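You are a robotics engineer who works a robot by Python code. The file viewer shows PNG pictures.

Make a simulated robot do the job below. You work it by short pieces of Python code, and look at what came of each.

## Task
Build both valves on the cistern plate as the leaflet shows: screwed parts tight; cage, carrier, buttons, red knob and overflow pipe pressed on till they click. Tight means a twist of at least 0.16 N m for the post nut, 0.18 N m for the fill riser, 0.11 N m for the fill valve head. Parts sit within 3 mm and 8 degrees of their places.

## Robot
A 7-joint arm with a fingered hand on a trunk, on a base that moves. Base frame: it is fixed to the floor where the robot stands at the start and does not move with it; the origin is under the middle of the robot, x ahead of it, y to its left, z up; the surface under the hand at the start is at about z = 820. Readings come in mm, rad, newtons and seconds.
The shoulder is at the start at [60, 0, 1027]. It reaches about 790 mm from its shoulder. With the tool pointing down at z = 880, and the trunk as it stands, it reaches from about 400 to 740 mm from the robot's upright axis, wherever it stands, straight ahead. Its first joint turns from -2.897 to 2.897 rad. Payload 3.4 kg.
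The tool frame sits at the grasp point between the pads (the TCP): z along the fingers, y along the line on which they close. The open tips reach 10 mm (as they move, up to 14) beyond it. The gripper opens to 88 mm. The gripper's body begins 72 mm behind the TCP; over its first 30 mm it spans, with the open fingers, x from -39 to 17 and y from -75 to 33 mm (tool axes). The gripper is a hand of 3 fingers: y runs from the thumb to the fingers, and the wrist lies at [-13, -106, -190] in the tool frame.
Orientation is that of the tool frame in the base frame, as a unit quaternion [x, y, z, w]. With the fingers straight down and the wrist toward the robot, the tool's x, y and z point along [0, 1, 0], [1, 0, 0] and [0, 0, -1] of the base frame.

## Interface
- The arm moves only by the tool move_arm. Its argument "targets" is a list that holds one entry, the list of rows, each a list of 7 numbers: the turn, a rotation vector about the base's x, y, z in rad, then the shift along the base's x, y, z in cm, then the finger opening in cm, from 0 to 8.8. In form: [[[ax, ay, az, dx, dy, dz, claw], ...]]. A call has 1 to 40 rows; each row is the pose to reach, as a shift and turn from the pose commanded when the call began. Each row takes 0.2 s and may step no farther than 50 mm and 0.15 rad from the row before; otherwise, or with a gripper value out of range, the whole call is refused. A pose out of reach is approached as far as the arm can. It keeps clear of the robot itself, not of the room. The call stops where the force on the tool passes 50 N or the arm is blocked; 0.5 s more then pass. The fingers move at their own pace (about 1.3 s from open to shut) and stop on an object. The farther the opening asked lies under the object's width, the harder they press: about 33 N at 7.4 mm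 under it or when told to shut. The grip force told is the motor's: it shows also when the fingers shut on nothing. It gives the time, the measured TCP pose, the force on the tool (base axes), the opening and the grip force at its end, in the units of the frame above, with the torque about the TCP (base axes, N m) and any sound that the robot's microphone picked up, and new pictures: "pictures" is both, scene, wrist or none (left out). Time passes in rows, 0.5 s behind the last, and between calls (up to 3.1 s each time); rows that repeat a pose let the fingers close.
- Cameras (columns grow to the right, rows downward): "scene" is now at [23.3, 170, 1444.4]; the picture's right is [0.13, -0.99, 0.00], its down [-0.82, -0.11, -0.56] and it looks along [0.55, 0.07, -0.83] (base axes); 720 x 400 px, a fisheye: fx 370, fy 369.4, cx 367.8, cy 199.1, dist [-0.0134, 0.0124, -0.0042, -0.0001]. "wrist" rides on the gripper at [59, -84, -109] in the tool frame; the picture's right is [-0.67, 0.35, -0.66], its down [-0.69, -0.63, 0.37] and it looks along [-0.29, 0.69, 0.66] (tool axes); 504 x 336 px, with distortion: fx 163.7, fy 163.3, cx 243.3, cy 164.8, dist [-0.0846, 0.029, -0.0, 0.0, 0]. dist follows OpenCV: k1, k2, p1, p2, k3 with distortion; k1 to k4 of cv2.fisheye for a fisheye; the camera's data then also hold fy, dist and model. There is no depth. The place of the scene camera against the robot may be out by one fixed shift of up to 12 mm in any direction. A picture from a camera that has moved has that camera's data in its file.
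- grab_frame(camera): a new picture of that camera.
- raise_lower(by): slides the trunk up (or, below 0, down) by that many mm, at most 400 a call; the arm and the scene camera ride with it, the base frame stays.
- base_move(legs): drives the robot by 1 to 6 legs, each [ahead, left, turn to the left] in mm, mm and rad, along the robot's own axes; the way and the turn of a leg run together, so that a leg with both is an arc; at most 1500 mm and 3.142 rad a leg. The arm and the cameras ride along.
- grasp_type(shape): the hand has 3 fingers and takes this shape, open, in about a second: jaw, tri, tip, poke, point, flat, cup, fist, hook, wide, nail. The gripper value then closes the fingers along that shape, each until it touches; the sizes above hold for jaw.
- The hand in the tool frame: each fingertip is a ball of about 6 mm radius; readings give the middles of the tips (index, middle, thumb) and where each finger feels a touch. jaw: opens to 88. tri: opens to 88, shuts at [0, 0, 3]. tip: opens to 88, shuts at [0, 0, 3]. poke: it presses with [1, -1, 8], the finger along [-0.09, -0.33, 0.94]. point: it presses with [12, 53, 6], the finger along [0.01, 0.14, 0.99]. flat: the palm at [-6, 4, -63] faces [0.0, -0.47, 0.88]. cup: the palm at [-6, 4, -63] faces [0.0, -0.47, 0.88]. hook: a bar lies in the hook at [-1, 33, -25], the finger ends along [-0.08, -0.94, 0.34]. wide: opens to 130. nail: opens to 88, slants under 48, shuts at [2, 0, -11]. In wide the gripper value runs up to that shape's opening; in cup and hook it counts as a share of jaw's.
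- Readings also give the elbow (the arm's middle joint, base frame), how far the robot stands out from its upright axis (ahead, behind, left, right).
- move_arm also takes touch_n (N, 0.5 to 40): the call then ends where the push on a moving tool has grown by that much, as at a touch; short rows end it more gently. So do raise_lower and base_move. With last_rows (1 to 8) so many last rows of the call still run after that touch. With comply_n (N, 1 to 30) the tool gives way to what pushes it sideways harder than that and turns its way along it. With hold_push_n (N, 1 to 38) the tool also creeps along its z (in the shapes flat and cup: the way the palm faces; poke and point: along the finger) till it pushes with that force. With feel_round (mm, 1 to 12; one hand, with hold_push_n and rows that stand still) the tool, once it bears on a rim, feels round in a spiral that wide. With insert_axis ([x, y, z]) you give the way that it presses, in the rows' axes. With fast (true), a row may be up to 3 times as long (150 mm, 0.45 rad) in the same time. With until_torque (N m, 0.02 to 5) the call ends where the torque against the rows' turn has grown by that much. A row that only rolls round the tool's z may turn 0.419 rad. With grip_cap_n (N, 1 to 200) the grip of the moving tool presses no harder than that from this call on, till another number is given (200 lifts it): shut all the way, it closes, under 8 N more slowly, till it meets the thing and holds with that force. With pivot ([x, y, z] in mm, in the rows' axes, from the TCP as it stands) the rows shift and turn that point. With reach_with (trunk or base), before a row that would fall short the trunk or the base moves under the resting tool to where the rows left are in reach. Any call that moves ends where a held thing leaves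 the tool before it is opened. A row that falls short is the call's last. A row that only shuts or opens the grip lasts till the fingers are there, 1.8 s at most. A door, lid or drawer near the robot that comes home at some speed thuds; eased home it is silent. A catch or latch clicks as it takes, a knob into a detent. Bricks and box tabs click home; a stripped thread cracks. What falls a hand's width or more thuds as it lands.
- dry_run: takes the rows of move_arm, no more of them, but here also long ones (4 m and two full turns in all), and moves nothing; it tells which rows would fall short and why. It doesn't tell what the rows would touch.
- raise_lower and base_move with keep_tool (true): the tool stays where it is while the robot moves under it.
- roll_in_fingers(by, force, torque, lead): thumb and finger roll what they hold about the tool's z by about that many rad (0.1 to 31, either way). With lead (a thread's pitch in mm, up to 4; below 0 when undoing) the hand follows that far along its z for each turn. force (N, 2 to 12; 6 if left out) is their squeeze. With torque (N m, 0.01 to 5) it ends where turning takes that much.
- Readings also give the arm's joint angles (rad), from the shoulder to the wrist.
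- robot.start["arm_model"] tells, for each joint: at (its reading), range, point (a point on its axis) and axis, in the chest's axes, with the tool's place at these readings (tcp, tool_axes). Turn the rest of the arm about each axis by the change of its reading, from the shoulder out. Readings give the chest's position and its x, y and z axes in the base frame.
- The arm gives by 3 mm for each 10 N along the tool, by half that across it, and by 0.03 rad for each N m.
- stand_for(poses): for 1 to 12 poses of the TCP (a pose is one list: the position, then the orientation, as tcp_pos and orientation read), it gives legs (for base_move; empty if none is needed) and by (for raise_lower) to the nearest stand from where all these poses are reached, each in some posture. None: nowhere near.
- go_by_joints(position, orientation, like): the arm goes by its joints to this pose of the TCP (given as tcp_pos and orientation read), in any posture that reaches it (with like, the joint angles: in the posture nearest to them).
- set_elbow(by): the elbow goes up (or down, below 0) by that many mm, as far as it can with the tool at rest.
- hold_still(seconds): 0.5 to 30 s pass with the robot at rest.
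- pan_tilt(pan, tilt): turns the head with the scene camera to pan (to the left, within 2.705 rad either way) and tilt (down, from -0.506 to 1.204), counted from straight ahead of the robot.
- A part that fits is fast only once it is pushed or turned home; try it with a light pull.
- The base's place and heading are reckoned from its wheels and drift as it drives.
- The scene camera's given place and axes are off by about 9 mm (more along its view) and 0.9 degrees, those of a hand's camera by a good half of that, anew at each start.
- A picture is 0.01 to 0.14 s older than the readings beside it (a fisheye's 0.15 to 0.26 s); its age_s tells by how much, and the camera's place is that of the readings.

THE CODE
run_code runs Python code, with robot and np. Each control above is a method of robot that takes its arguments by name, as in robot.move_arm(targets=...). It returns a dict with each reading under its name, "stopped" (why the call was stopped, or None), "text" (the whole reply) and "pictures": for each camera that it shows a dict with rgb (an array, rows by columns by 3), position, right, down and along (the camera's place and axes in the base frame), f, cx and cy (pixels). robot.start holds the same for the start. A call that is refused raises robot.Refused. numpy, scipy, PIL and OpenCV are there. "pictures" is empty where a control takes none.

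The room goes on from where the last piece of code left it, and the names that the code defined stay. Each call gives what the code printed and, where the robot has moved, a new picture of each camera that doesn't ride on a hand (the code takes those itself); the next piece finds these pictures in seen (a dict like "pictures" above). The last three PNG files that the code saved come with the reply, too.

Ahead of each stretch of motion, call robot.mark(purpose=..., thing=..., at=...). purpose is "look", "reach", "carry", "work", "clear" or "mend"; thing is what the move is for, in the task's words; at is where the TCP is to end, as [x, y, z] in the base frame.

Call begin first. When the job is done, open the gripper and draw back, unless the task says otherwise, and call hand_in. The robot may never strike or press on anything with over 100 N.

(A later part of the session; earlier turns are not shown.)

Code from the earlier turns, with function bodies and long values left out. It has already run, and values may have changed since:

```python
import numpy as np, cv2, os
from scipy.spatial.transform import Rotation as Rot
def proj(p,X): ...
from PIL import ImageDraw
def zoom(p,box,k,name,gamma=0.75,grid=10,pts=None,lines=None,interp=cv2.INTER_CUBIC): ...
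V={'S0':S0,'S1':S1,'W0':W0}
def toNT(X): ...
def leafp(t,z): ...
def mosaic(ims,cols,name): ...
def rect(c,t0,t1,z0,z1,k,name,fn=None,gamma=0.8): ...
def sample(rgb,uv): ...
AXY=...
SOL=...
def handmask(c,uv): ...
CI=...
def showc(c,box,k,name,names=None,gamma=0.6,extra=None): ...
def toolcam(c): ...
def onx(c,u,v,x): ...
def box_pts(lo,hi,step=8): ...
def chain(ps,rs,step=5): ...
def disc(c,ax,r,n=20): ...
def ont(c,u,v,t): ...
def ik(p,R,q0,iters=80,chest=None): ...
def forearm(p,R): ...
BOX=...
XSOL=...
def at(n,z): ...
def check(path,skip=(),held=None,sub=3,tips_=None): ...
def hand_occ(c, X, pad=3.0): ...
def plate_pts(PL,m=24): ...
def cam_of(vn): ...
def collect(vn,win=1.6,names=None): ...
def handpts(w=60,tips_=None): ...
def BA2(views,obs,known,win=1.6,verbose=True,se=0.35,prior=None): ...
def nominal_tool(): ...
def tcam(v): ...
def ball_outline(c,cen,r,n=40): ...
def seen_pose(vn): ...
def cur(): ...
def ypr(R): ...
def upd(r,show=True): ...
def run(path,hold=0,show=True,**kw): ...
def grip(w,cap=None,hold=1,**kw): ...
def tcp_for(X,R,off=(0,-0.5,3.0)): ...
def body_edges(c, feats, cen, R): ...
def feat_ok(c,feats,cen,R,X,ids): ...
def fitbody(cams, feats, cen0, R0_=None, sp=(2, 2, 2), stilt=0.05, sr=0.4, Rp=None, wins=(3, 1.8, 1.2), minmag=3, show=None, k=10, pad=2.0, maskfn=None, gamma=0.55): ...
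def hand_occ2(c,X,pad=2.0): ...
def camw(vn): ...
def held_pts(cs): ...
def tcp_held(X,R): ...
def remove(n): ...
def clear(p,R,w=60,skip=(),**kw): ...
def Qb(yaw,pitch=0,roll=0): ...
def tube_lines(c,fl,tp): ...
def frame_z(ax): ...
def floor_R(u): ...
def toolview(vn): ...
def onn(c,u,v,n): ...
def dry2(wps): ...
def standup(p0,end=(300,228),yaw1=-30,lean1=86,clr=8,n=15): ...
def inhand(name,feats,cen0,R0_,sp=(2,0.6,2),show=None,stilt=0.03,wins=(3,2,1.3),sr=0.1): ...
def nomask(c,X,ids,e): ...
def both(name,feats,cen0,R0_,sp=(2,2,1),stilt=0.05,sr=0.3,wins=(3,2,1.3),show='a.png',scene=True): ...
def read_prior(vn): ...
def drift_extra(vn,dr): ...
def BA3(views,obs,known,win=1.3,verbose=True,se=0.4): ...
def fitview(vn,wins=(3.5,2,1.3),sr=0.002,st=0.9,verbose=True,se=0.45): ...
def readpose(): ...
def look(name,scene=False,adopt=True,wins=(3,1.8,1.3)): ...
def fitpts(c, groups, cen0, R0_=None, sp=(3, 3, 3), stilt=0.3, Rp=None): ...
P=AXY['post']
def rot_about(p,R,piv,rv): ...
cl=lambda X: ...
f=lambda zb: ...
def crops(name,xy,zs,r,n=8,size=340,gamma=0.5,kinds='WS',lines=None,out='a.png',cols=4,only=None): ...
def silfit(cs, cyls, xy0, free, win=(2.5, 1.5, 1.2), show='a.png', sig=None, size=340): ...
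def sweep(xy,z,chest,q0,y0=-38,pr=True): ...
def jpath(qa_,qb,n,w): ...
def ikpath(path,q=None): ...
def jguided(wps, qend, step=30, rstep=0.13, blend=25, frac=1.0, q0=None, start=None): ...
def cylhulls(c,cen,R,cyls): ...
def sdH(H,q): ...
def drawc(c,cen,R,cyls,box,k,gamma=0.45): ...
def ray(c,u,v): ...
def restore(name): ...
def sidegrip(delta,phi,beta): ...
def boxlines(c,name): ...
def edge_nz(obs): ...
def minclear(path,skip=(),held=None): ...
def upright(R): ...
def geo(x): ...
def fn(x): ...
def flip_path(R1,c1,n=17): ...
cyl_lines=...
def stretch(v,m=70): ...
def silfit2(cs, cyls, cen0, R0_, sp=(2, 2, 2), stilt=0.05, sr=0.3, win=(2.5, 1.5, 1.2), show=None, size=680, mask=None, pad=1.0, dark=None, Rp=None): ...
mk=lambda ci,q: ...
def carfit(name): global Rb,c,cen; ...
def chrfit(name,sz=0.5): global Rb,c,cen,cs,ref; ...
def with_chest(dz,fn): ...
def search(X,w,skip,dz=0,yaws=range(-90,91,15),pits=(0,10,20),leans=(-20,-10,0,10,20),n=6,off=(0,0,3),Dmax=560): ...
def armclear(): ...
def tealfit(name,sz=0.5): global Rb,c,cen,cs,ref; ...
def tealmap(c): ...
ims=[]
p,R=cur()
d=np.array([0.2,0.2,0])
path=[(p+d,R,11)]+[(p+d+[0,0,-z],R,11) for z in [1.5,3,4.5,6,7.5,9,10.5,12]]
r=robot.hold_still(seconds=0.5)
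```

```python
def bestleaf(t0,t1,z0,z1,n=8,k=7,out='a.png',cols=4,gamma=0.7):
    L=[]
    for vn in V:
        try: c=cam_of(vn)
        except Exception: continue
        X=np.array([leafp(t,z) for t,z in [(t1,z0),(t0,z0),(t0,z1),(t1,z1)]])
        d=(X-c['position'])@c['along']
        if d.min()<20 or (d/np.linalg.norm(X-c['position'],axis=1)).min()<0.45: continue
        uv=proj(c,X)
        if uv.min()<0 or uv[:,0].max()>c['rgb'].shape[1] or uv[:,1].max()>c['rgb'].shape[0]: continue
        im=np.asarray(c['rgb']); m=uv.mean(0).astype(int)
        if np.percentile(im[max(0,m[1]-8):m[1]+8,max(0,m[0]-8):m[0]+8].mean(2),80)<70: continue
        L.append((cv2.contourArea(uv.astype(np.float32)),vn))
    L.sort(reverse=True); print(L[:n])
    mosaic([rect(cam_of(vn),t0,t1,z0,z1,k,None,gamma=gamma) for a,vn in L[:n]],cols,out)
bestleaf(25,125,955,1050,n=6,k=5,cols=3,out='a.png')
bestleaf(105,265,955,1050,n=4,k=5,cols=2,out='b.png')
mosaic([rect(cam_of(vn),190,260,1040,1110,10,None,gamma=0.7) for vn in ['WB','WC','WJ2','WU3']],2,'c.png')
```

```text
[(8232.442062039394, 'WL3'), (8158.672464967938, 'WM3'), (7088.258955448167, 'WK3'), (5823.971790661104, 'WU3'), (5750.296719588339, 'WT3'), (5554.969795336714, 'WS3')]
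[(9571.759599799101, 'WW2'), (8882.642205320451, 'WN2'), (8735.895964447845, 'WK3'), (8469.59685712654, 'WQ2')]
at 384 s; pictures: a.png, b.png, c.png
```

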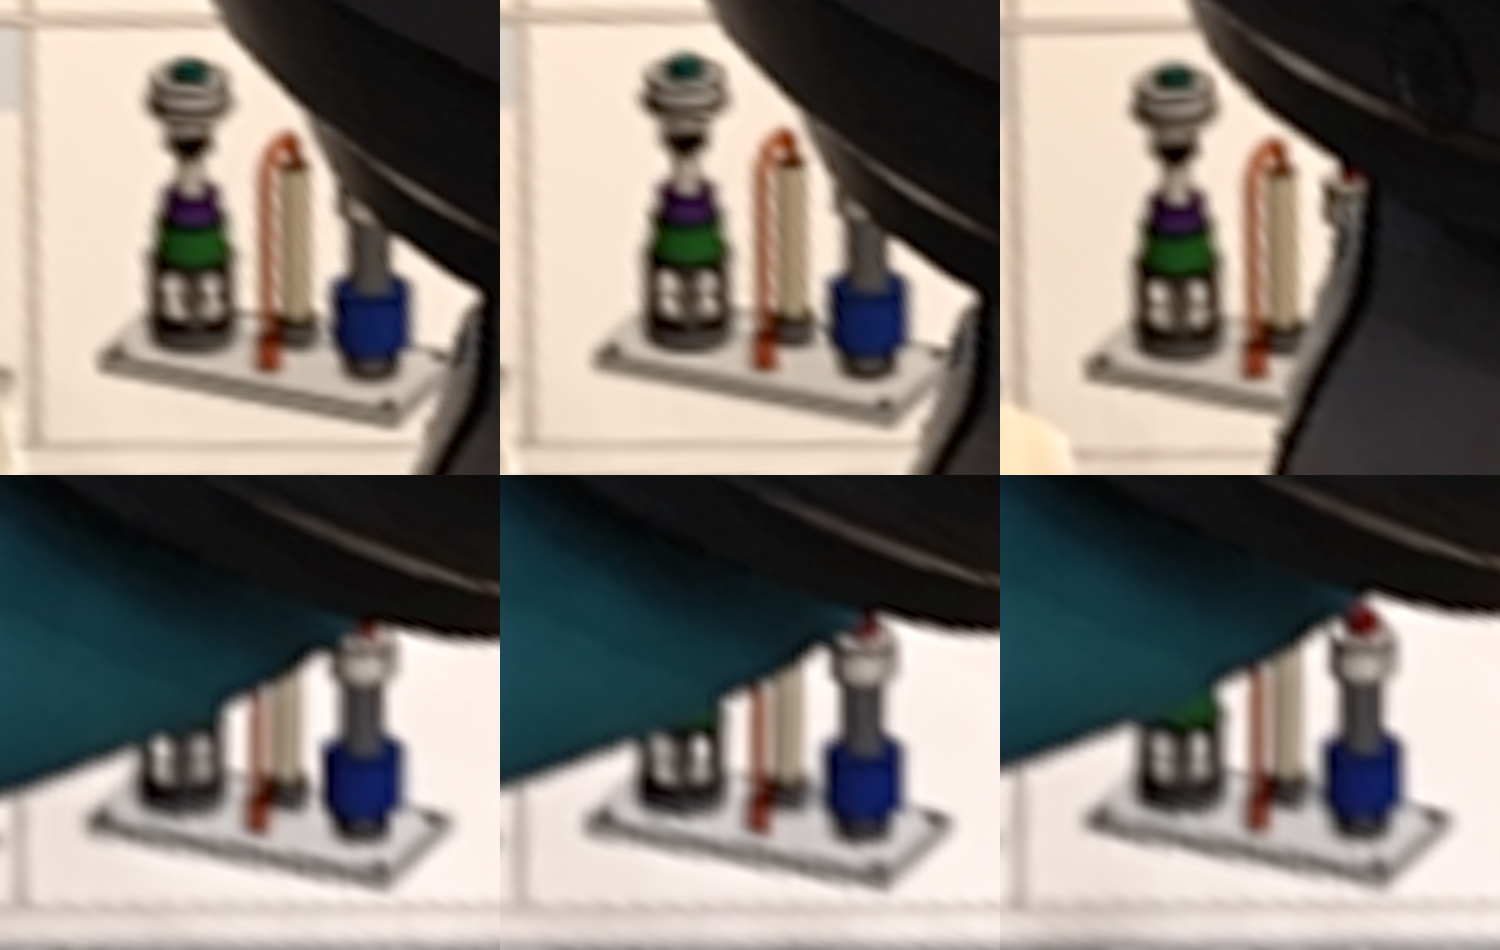

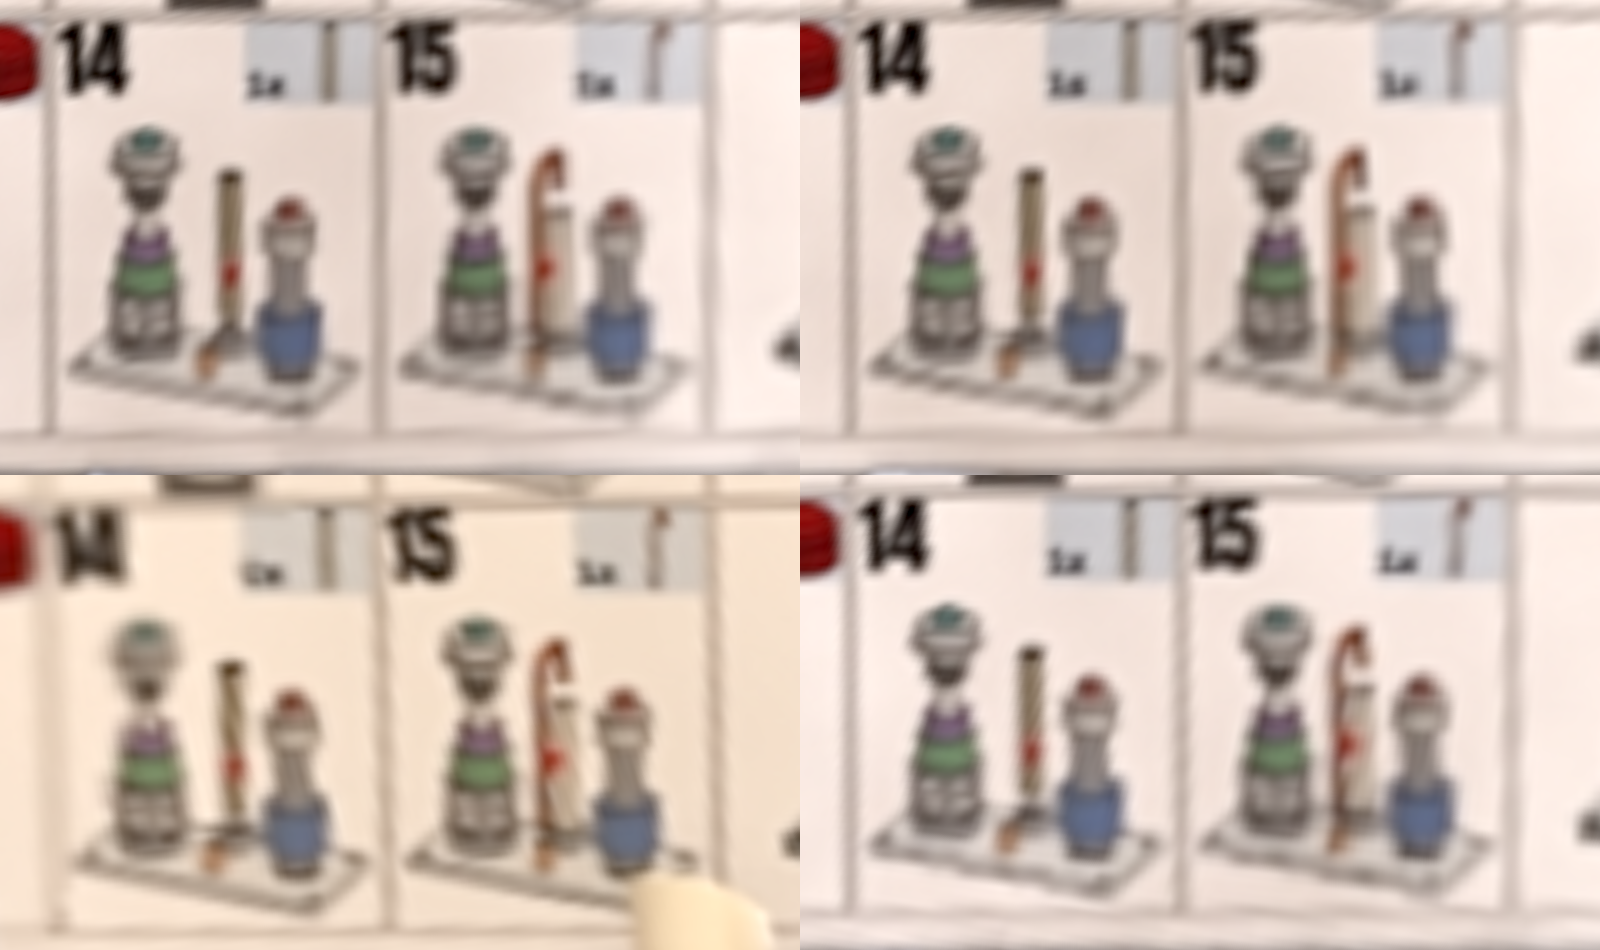

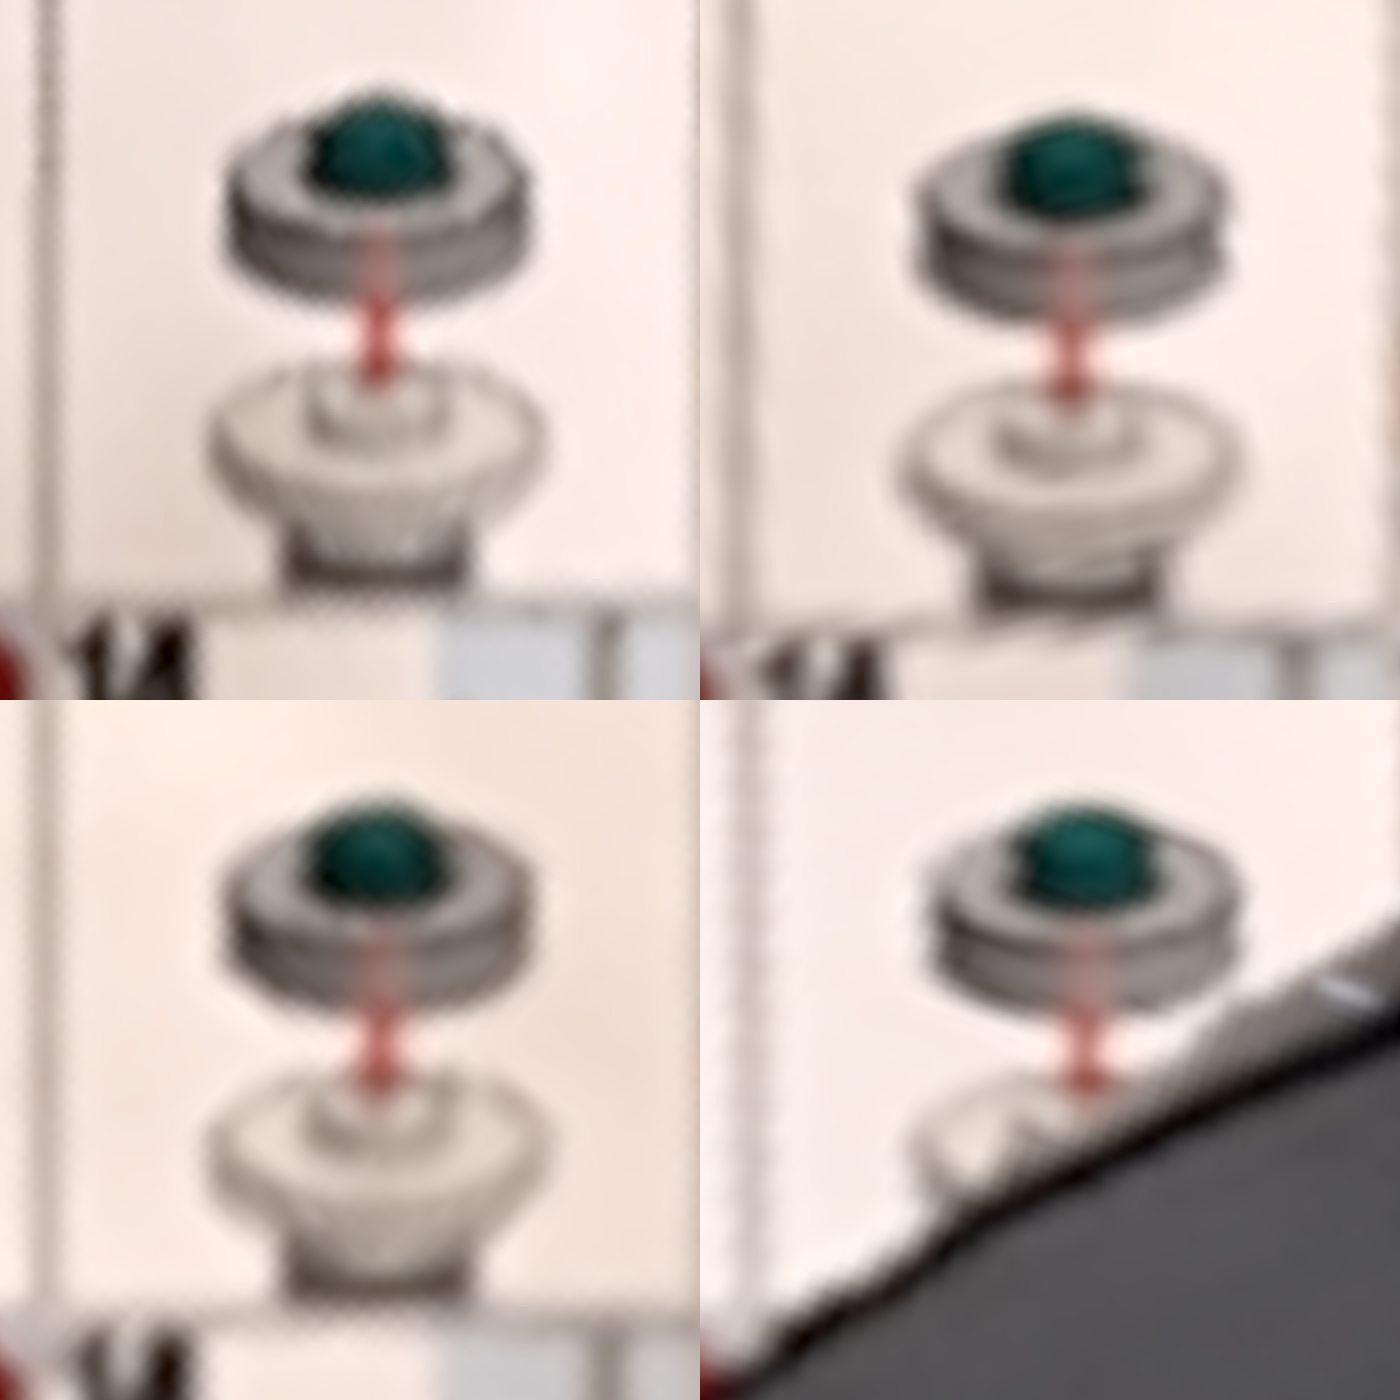

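```python
p,R=cur()
top=np.r_[P+np.array([0.3,0.3]),1032.0]
pt=tcp_for(top+[0,0,5.5+4.0],R,(0,0,3))
robot.mark(purpose='clear',thing='teal button',at=list(pt))
r=run([(p+[-0.5,0,0],R,30),(p+[-0.7,0,0.5],R,30),(p+[-0.7,0,1],R,30),(p+[-0.7,0,7],R,30),(pt,R,30)],hold=1)
look('V4',scene=True); c=camw('WV4')
cen,Rb=silfit2([c],[(11.7,-12,0)],top,Rot.identity(),sp=(0.5,0.5,2),stilt=0.05,sr=0.3,show='a.png')
print(toNT(cen-[*P,0]))
zoom(c,(190,165,275,250),11,'b.png',gamma=0.6,lines=cyl_lines(c,np.r_[P,1005.4],Rot.identity(),[(26,12.7,12.8),(12.8,12.7,12.8),(11.7,26.5,26.6)]))
```

```text
t 386.4 stop: None | tcp [ 432.41542556  255.70187517 1041.5       ] ypr [-38.04   0.07  13.22] F [-0.1, 0.4, -0.1] T [-0.01, -0.03, -0.01] w 29.6 g 0.0
   > joints allow a turn about the tool's z of: [0.0, -0.698]
   q [0.929, -0.424, 1.63, 2.101, -0.199, 0.593, 1.459] chest z 1112.1 tips [[0.8, 21.3, 3.9], [-7.1, -2.9, -40.1], [0.2, -22.3, 2.4]]
   read-est [ 0.3 -0.7 -2.9] [ 0.0013 -0.0005  0.0009]
  WV4 n 166 9 mad 0.19 rot [-0.0002 -0.0008  0.0003] tr [0.1 0.6 0.4] [0.48 0.49 0.33]
  seen [ 431.6  256.3 1042.9] [-38.01   0.03  13.2 ] seen-est [-0.47 -0.07 -1.53] [ 0.0007 -0.001   0.0014] seen-read [-0.8  0.6  1.4]
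  n [59] cen [ 431.41  256.78 1027.4 ] axis [-0.264  0.012  0.965] dr 0.04 sd [0.54 0.51 1.2  0.04 0.04 0.15] mad 0.27
[  -0.65158033    0.23006689 1027.40242729]
at 386 s; pictures: scene, a.png, b.png
```

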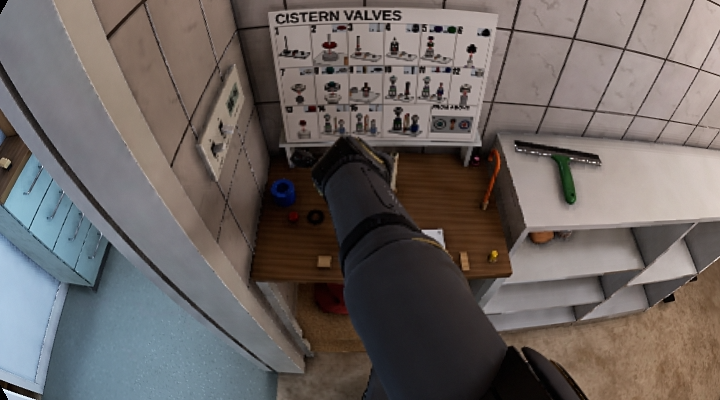

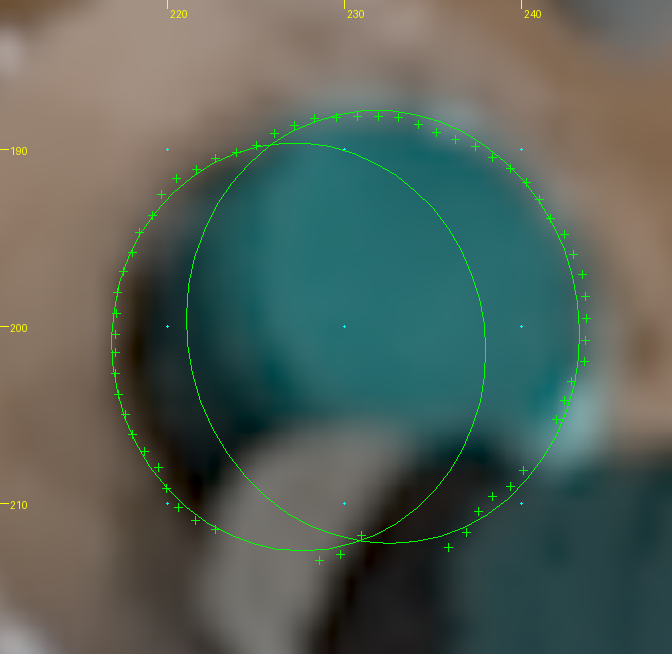

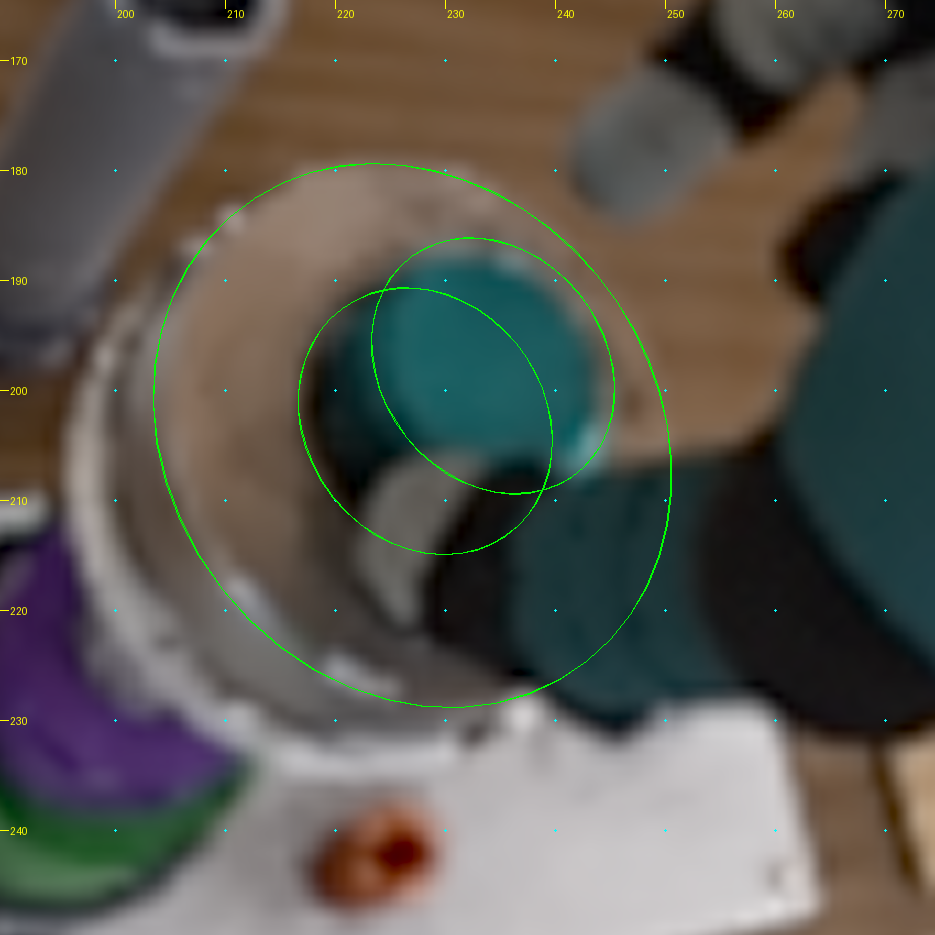

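```python
p,R=cur()
pt=tcp_for(np.r_[P,1029+5.5],R,(0,0,3)); print(p,pt)
robot.mark(purpose='work',thing='teal button',at=list(pt+[0,0,-2]))
a=np.r_[pt[:2],p[2]]
path=[(a,R,12),(a,R,0),(a+[0,0,-1],R,0)]+[(pt+[0,0,z],R,0) for z in [2,0,-1.5,-3,-4.5,-6,-7.5,-9,-10.5]]
r=run(path,touch_n=16,grip_cap_n=20,hold=1)
look('W4',scene=True); c=camw('WW4')
zoom(c,(190,160,275,245),11,'b.png',gamma=0.6,lines=cyl_lines(c,np.r_[P,1005.4],Rot.identity(),[(26,12.7,12.8),(12.8,12.7,12.8),(11.7,21.5,21.6)]))
```

```text
[ 431.64318531  256.30846309 1042.88769765] [ 431.80840405  256.08028391 1037.42077451]
t 390.3 stop: stopped in row 12: the force on the tool changed by as much as was asked; the commanded pose now lies on the row's line, as far along as the tool got | tcp [ 433.21542556  256.50187517 1036.2       ] ypr [-38.04   0.03  13.06] F [0.2, -0.5, 2.3] T [0.0, 0.01, 0.03] w 0.2 g 20.2
   > joints allow a turn about the tool's z of: [0.0, -0.698]
   > heard: snap
   > stopped in row 12: the force on the tool changed by as much as was asked; the commanded pose now lies on the row's line, as far along as the tool got
   q [0.955, -0.435, 1.655, 2.105, -0.19, 0.578, 1.457] chest z 1111.9 tips [[4.3, -4.9, 0.7], [-8.0, -3.4, -41.2], [-4.7, 4.8, -1.0]]
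  WW4 n 183 10 mad 0.21 rot [ 0.0007 -0.0015 -0.0009] tr [0.1 0.5 0.4] [0.47 0.47 0.3 ]
  seen [ 432.6  256.3 1037.9] [-38.1   -0.12  13.15] seen-est [-0.58 -0.16  1.74] [ 0.0003 -0.003  -0.001 ] seen-read [-0.6 -0.2  1.7]
at 391 s; pictures: scene, b.png
```

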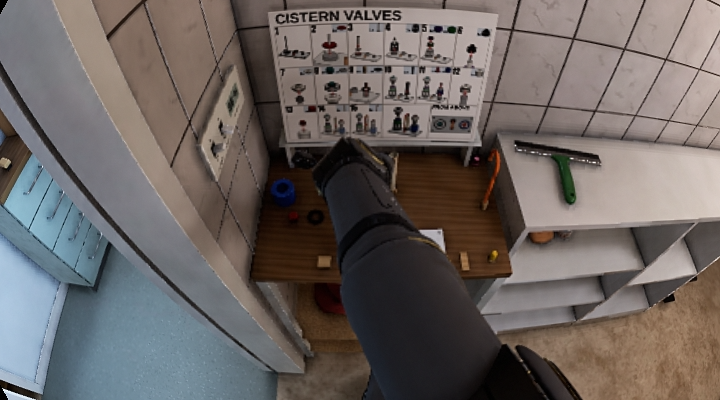

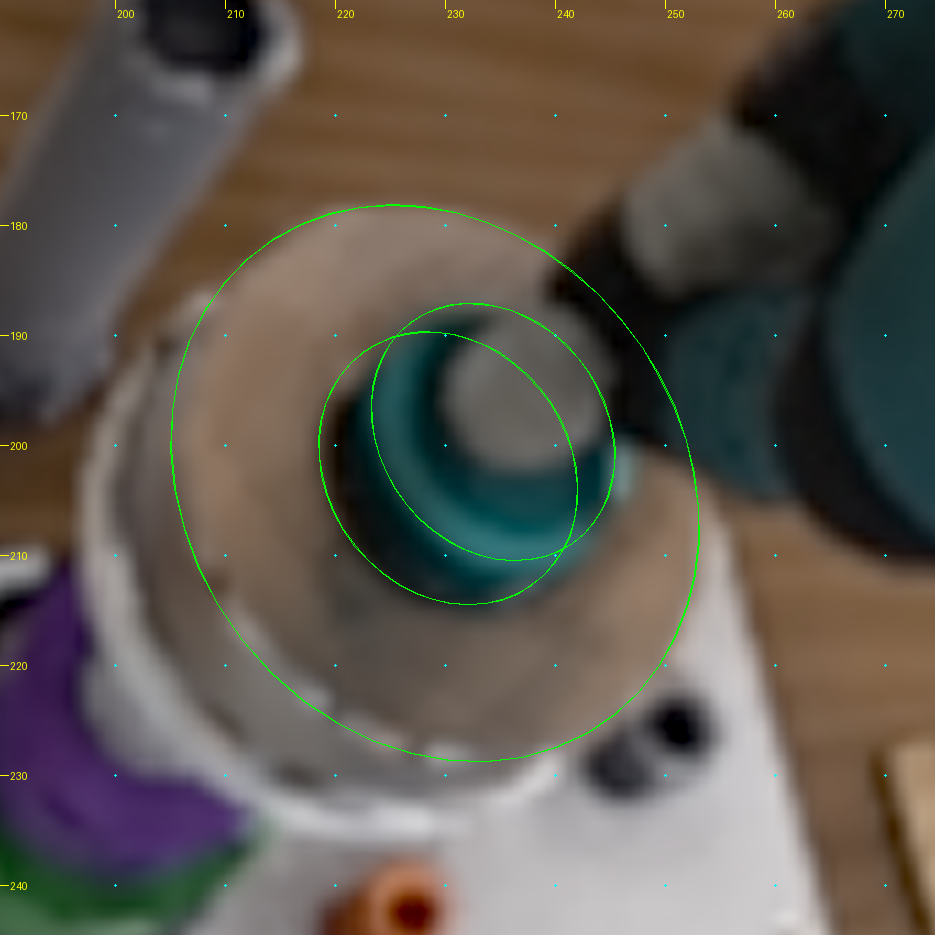

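```python
print({k:v for k,v in SOL.items()}); print(AXY); print(BOX); print(list(XSOL)); print(CI if len(str(CI))<3000 else list(CI))
print(crops('washer',(495.8,390.2),(820,824),24,n=8,size=340,gamma=0.45,out='a.png'))
print(crops('xx',(461.1,128.6),(831,860),20,n=12,size=340,gamma=0.6,out='b.png'))
bestleaf(110,200,1040,1150,n=4,k=7,cols=2,out='c.png')
```

```text
{'blue': [(27, 822, 861)], 'purple': [(18, 822, 840)], 'teal': [(12, 820, 837)], 'head': [(21, 822, 850)], 'riser': [(13, 822, 944), (17, 822, 836)], 'ovf': [(8, 822, 952)], 'green': [(23, 822, 848)], 'cage': [(29, 820, 881.5)], 'nut': [(15.8, 820, 834.3), (7.8, 834, 844)], 'chrome': [(26, 826, 837.5)], 'washer': [(19.4, 822, 826.5)], 'osock': [(13, 834, 855)], 'inlet': [(10, 834, 858)], 'rsock': [(7, 834, 861)], 'wtube': [(9, 821, 935), (21, 821, 825)], 'post': [(4, 831, 983.5)], 'seal': [(21.6, 831, 835)], 'knob': [(11, 822, 836)], 'yellow': [(6, 822, 853)], 'pink': [(10, 822, 846)], 'hookbase': [(4, 822, 970)], 'carrier': [(28, 832, 839), (12, 820, 844), (4, 844, 851)], 'seat': [(25, 831, 843.5), (22, 843, 848)], 'ftube': [(9.2, 0, 114.5), (21, 0, 5)], 'piston': [(9.3, 848, 962.5), (21, 848, 853)], 'cage2': [(28.8, 832, 894.5)], 'green2': [(23.7, 893, 919)], 'purple2': [(19, 919, 937)], 'nut2': [(15.3, 970, 985), (7.5, 985, 994.3)], 'carrier2': [(28, 998.5, 1005.5), (12, 985, 1010.2), (3.6, 1010, 1017)], 'chrome2': [(26, 1005, 1018.3)]}
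{'blue': array([533.49791732, 479.80462257]), 'purple': array([566.7079844 , 408.60069542]), 'teal': array([582.86943962, 339.50618395]), 'head': array([528.42083453, 328.7199924 ]), 'riser': array([529.61006738, 262.06918532]), 'ovf': array([606.62501236, 235.17978333]), 'green': array([556.40943121, 192.18822963]), 'cage': array([615.99111408, 111.98823855]), 'nut': array([561.65046468,  69.18504615]), 'chrome': array([544.4196114,   2.3016146]), 'washer': array([495.76042509, 390.16190434]), 'osock': array([468.24939381, 196.29337247]), 'inlet': array([461.10739489, 128.57119478]), 'rsock': array([423.24080932, 187.24405203]), 'wtube': array([445.86836311, 355.14835256]), 'post': array([432.1, 256.7]), 'seal': array([387.35132169, 338.41710948]), 'knob': array([481.42672908, 438.74230366]), 'yellow': array([466.69734659, -14.9654789 ]), 'pink': array([743.17281263,  34.06041054]), 'hookbase': array([605.08933896,   9.17728498]), 'carrier': array([414.34351483, 428.9769406 ]), 'seat': array([432.1, 256.7]), 'ftube': array([301.58089712, 253.46836044]), 'piston': array([432.1, 256.7]), 'cage2': array([432.1, 256.7]), 'green2': array([432.1, 256.7]), 'purple2': array([432.1, 256.7]), 'nut2': array([432.1, 256.7]), 'carrier2': array([432.1, 256.7]), 'chrome2': array([432.1, 256.7])}
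{'table': ([414, -162, 700], [800, 402, 821.0]), 'wallL': ([380, 400, 0], [900, 500, 2000]), 'panel': ([455, 368, 1070], [692, 402, 1180]), 'wallB': ([765, -900, 0], [900, 500, 2000]), 'shelf': ([480, -900, 0], [795, -175, 906]), 'ledge': ([678, -110, 937.5], [770, 346, 953]), 'legR': ([722, -110, 820], [770, -96, 940]), 'legL': ([722, 332, 820], [770, 348, 940]), 'plate': ([428, -15, 821.0], [528.5, 198.5, 832.3]), 'leaf0': ([677.0, -92, 955], [700.0, 334, 985]), 'leaf1': ([681.65, -92, 985], [704.65, 334, 1015]), 'leaf2': ([686.3, -92, 1015], [709.3, 334, 1045]), 'leaf3': ([690.95, -92, 1045], [713.95, 334, 1075]), 'leaf4': ([695.6, -92, 1075], [718.6, 334, 1105]), 'leaf5': ([700.25, -92, 1105], [723.25, 334, 1135]), 'leaf6': ([704.9, -92, 1135], [727.9, 334, 1165]), 'leaf7': ([709.55, -92, 1165], [732.55, 334, 1195]), 'leaf8': ([714.2, -92, 1195], [737.2, 334, 1225]), 'leaf9': ([718.85, -92, 1225], [741.85, 334, 1255]), 'frame': ([335, 398, 0], [430, 560, 2100]), 'under': ([422, -165, 0], [800, 402, 800]), 'floor': ([-900, -900, -100], [900, 900, 0])}
['hook2']
{'blue_i': ['blue', 858.583336297657, 14.827597737244288], 'blue_o': ['blue', 858.8185733087076, 26.908826175743823], 'purple_i': ['purple', 836.7926978242755, 9.181053855682531], 'purple_o': ['purple', 837.144445974273, 18.70615148321241], 'green_i': ['green', 845.5023114165128, 9.670892322558782], 'green_o': ['green', 845.935618509514, 23.49949651275445], 'cage_i': ['cage', 881.2908460820497, 9.258275296024788], 'cage_o': ['cage', 881.3826542861967, 28.666682881850164], 'chrome_i': ['chrome', 832.9950360157151, 12.507424543131815], 'chrome_o': ['chrome', 833.2434684031183, 25.908536781765036], 'washer_i': ['washer', 822.60735366902, 9.743821900239094], 'washer_o': ['washer', 823.8755195074588, 19.435160717804514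], 'teal_o': ['teal', 836.7994718390711, 11.335793927308426], 'riser_i': ['riser', 941.182176778126, 10.603855352594834], 'ovf_i': ['ovf', 948.1515389983688, 5.838446796654102], 'wtube_i': ['wtube', 934.1019729186823, 4.371705345757755], 'wtube_f': ['wtube', 824.0892597735163, 20.990446957724224], 'osock_i': ['osock', 851.83765432638, 9.546804020596069], 'inlet_i': ['inlet', 854.4295299593707, 7.594662125275142], 'seal_o': ['seal', 832.8597488528294, 21.686501548554048], 'seat_o': ['post', 841.1274019693077, 24.814785614168414], 'carrier_o': ['carrier', 838.9431216725932, 27.83010667023472], 'head_o': ['head', 846.7528093347306, 20.45944253009021], 'knob_o': ['knob', 833.7193057687858, 10.145685747345414], 'seal_i': ['seal', 832.7085238548586, 4.227517178427485]}
['WZ2', 'WN3', 'WB', 'WY2', 'WX2', 'WS2', 'WB3', 'WR2']
['WE4', 'WT2', 'WE3', 'WJ4', 'WH', 'WK2', 'WJ', 'WG', 'WF', 'SJ2', 'SI2', 'SH2']
[(4743.299134139321, 'WE3'), (4390.710468659236, 'WB'), (3698.218767459446, 'WJ2'), (3339.844530362403, 'WI2')]
at 391 s; pictures: a.png, b.png, c.png
```

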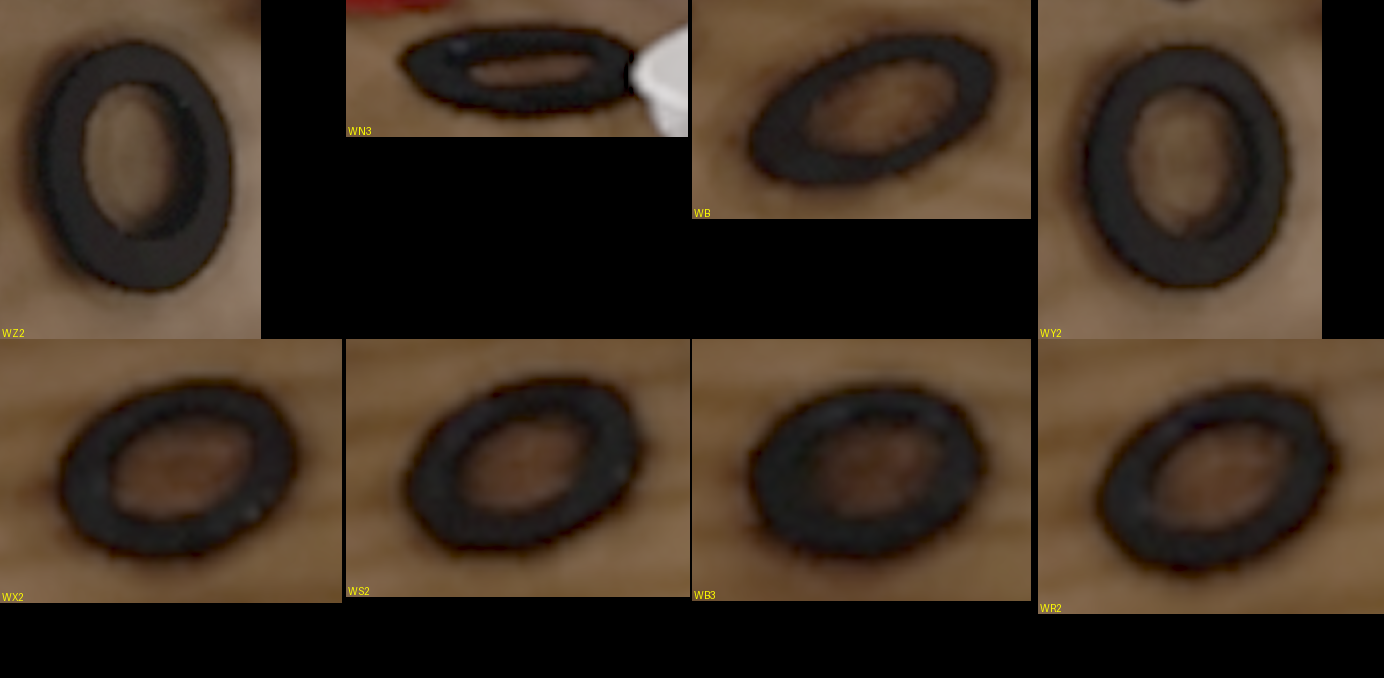

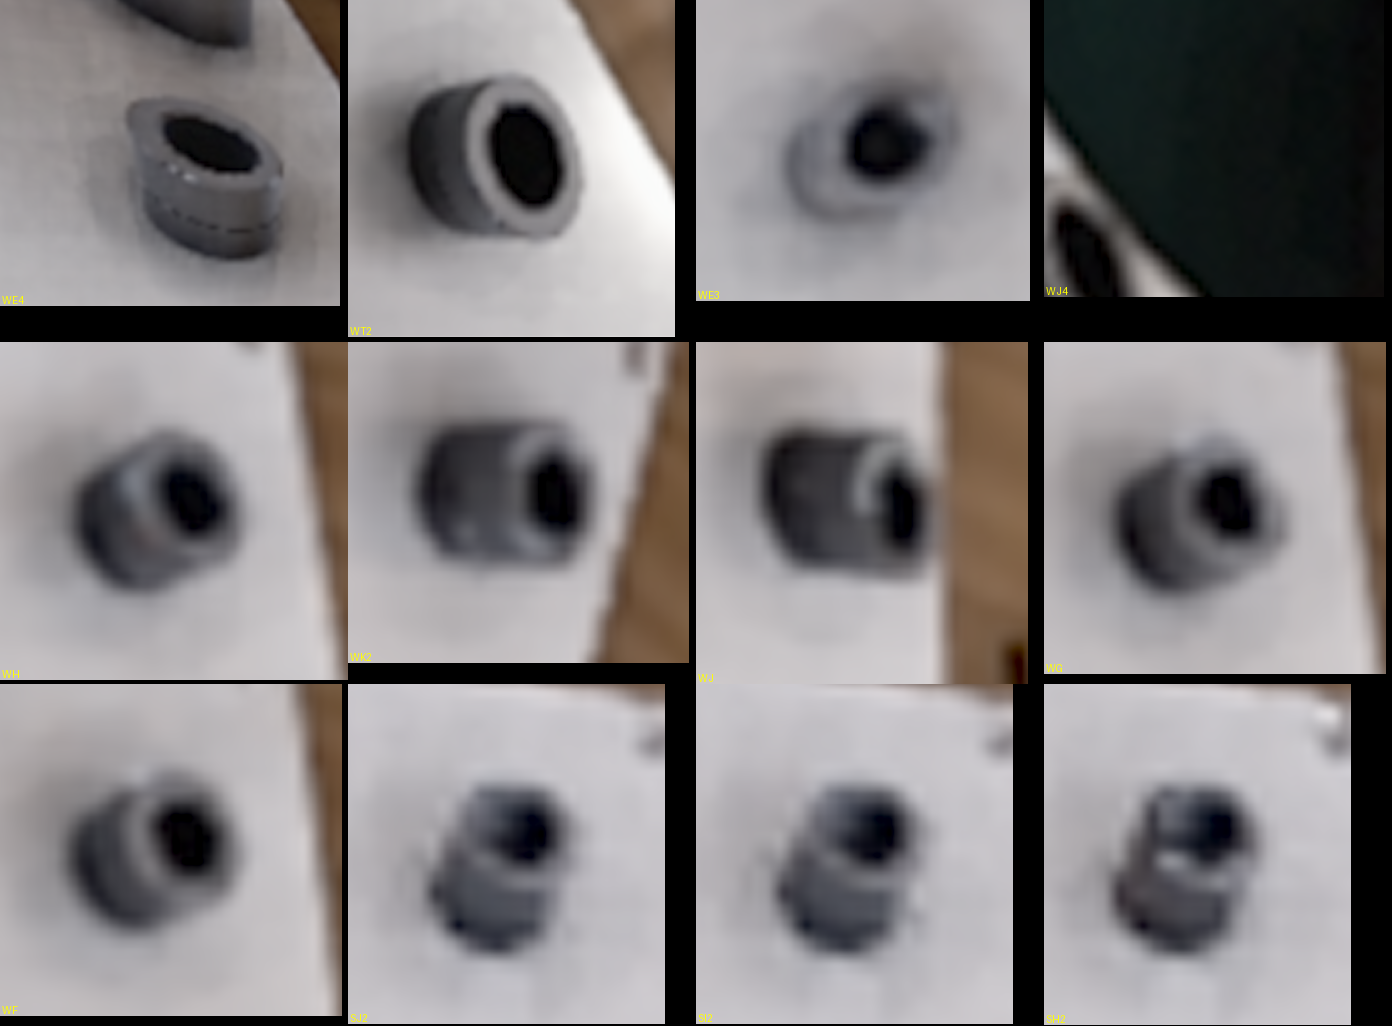

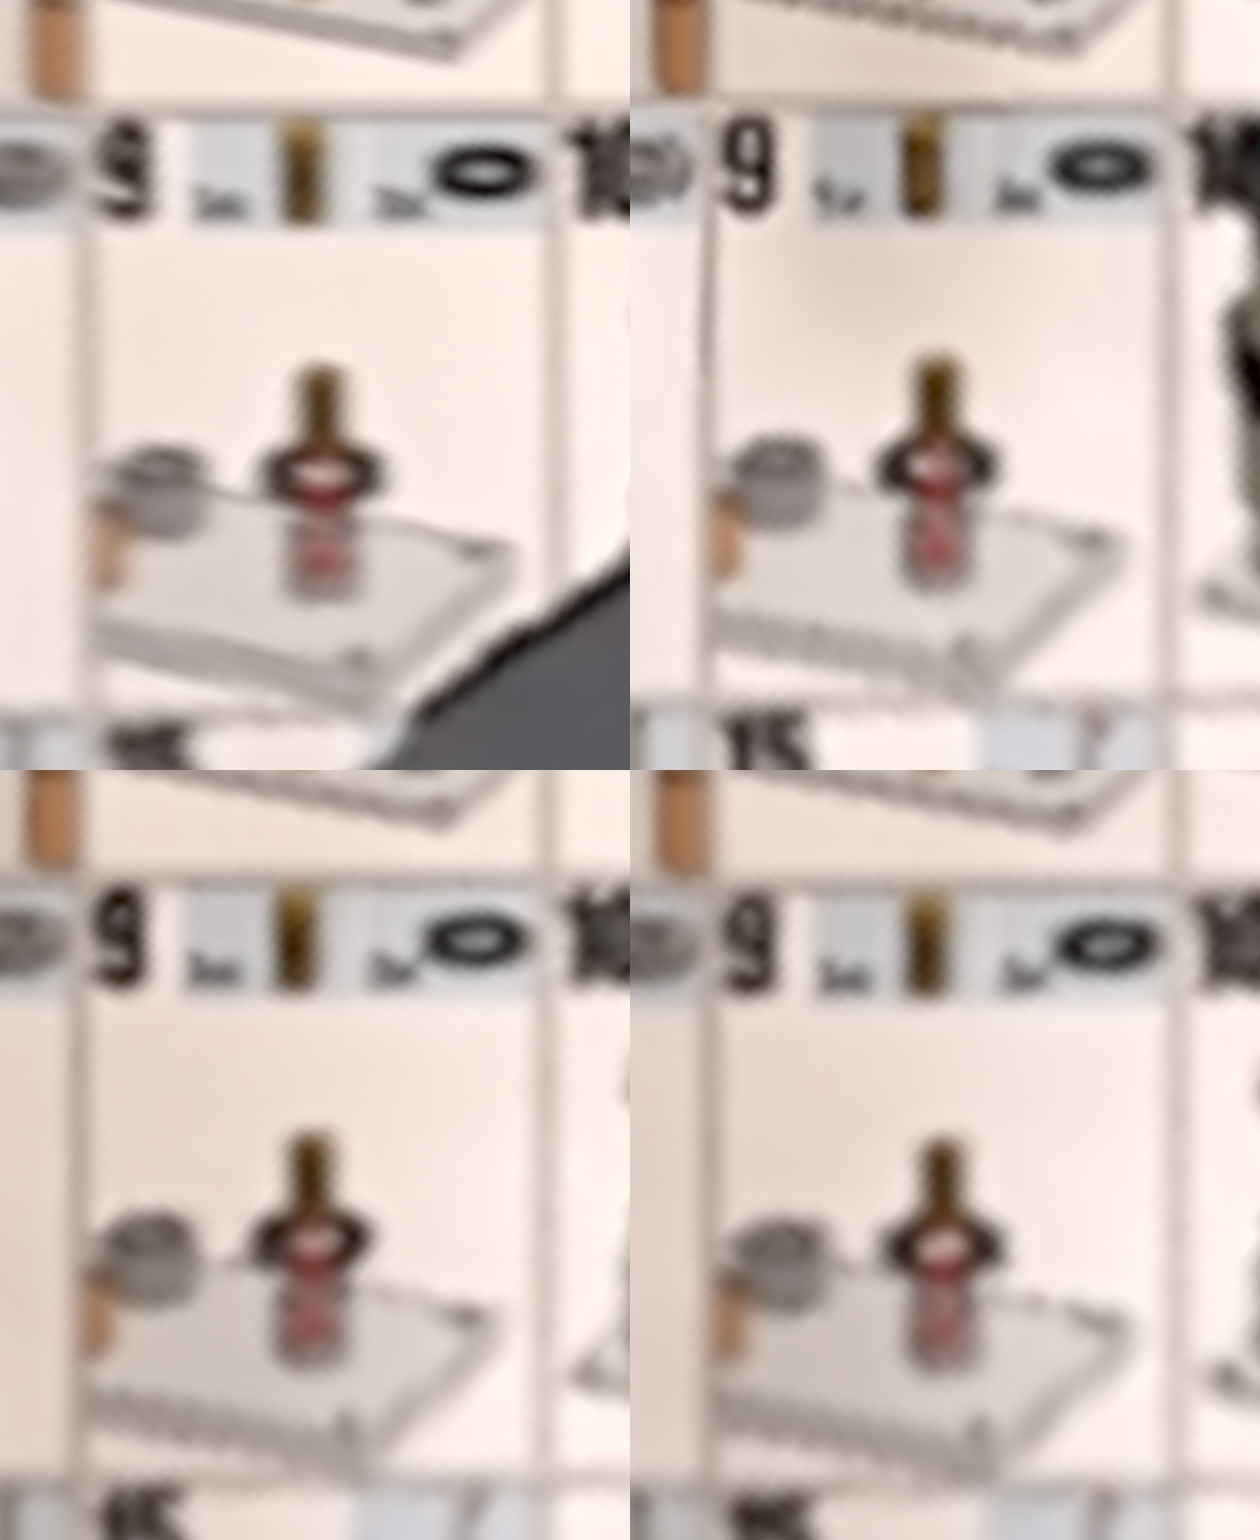

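```python
cams=[camw(v) for v in ['WZ2','WY2','WX2','WN3']]
cen,Rb=fitbody(cams,[('rim',0,19.2,'far'),('rim',0,11.8,'near'),('rim',-3.5,11.8,'far'),('rim',-3.5,19.2,'near')],[495.8,390.2,823.5],sp=(1.5,1.5,1),stilt=0.002,sr=1,show='a.png',k=6)
cams=[camw(v) for v in ['WE4','WT2','WH','WK2','WF']]
cen,Rb=fitbody(cams,[('rim',0,7.3,'all'),('side',-20,-3,11),('rim',0,11,'far')],[461.1,128.6,854.4],sp=(1.5,1.5,2),stilt=0.002,sr=1.5,show='b.png',k=10)
```

```text
  fit n [62, 82, 90, 76] mad 0.28 cen [495.77 390.25 824.09] [0.04 0.05 0.1 ] tilt deg(x,y) [ 0.  -0.3] [0.3 0.1] dr [ 0.06 -0.59 -0.88  0.28]
  fit n [42, 56, 50, 51, 53] mad 0.27 cen [461.54 129.52 853.59] [0.04 0.05 0.08] tilt deg(x,y) [ 0. -0.] [0.1 0.1] dr [-0.21 -0.18 -0.53]
at 391 s; pictures: a.png, b.png
```

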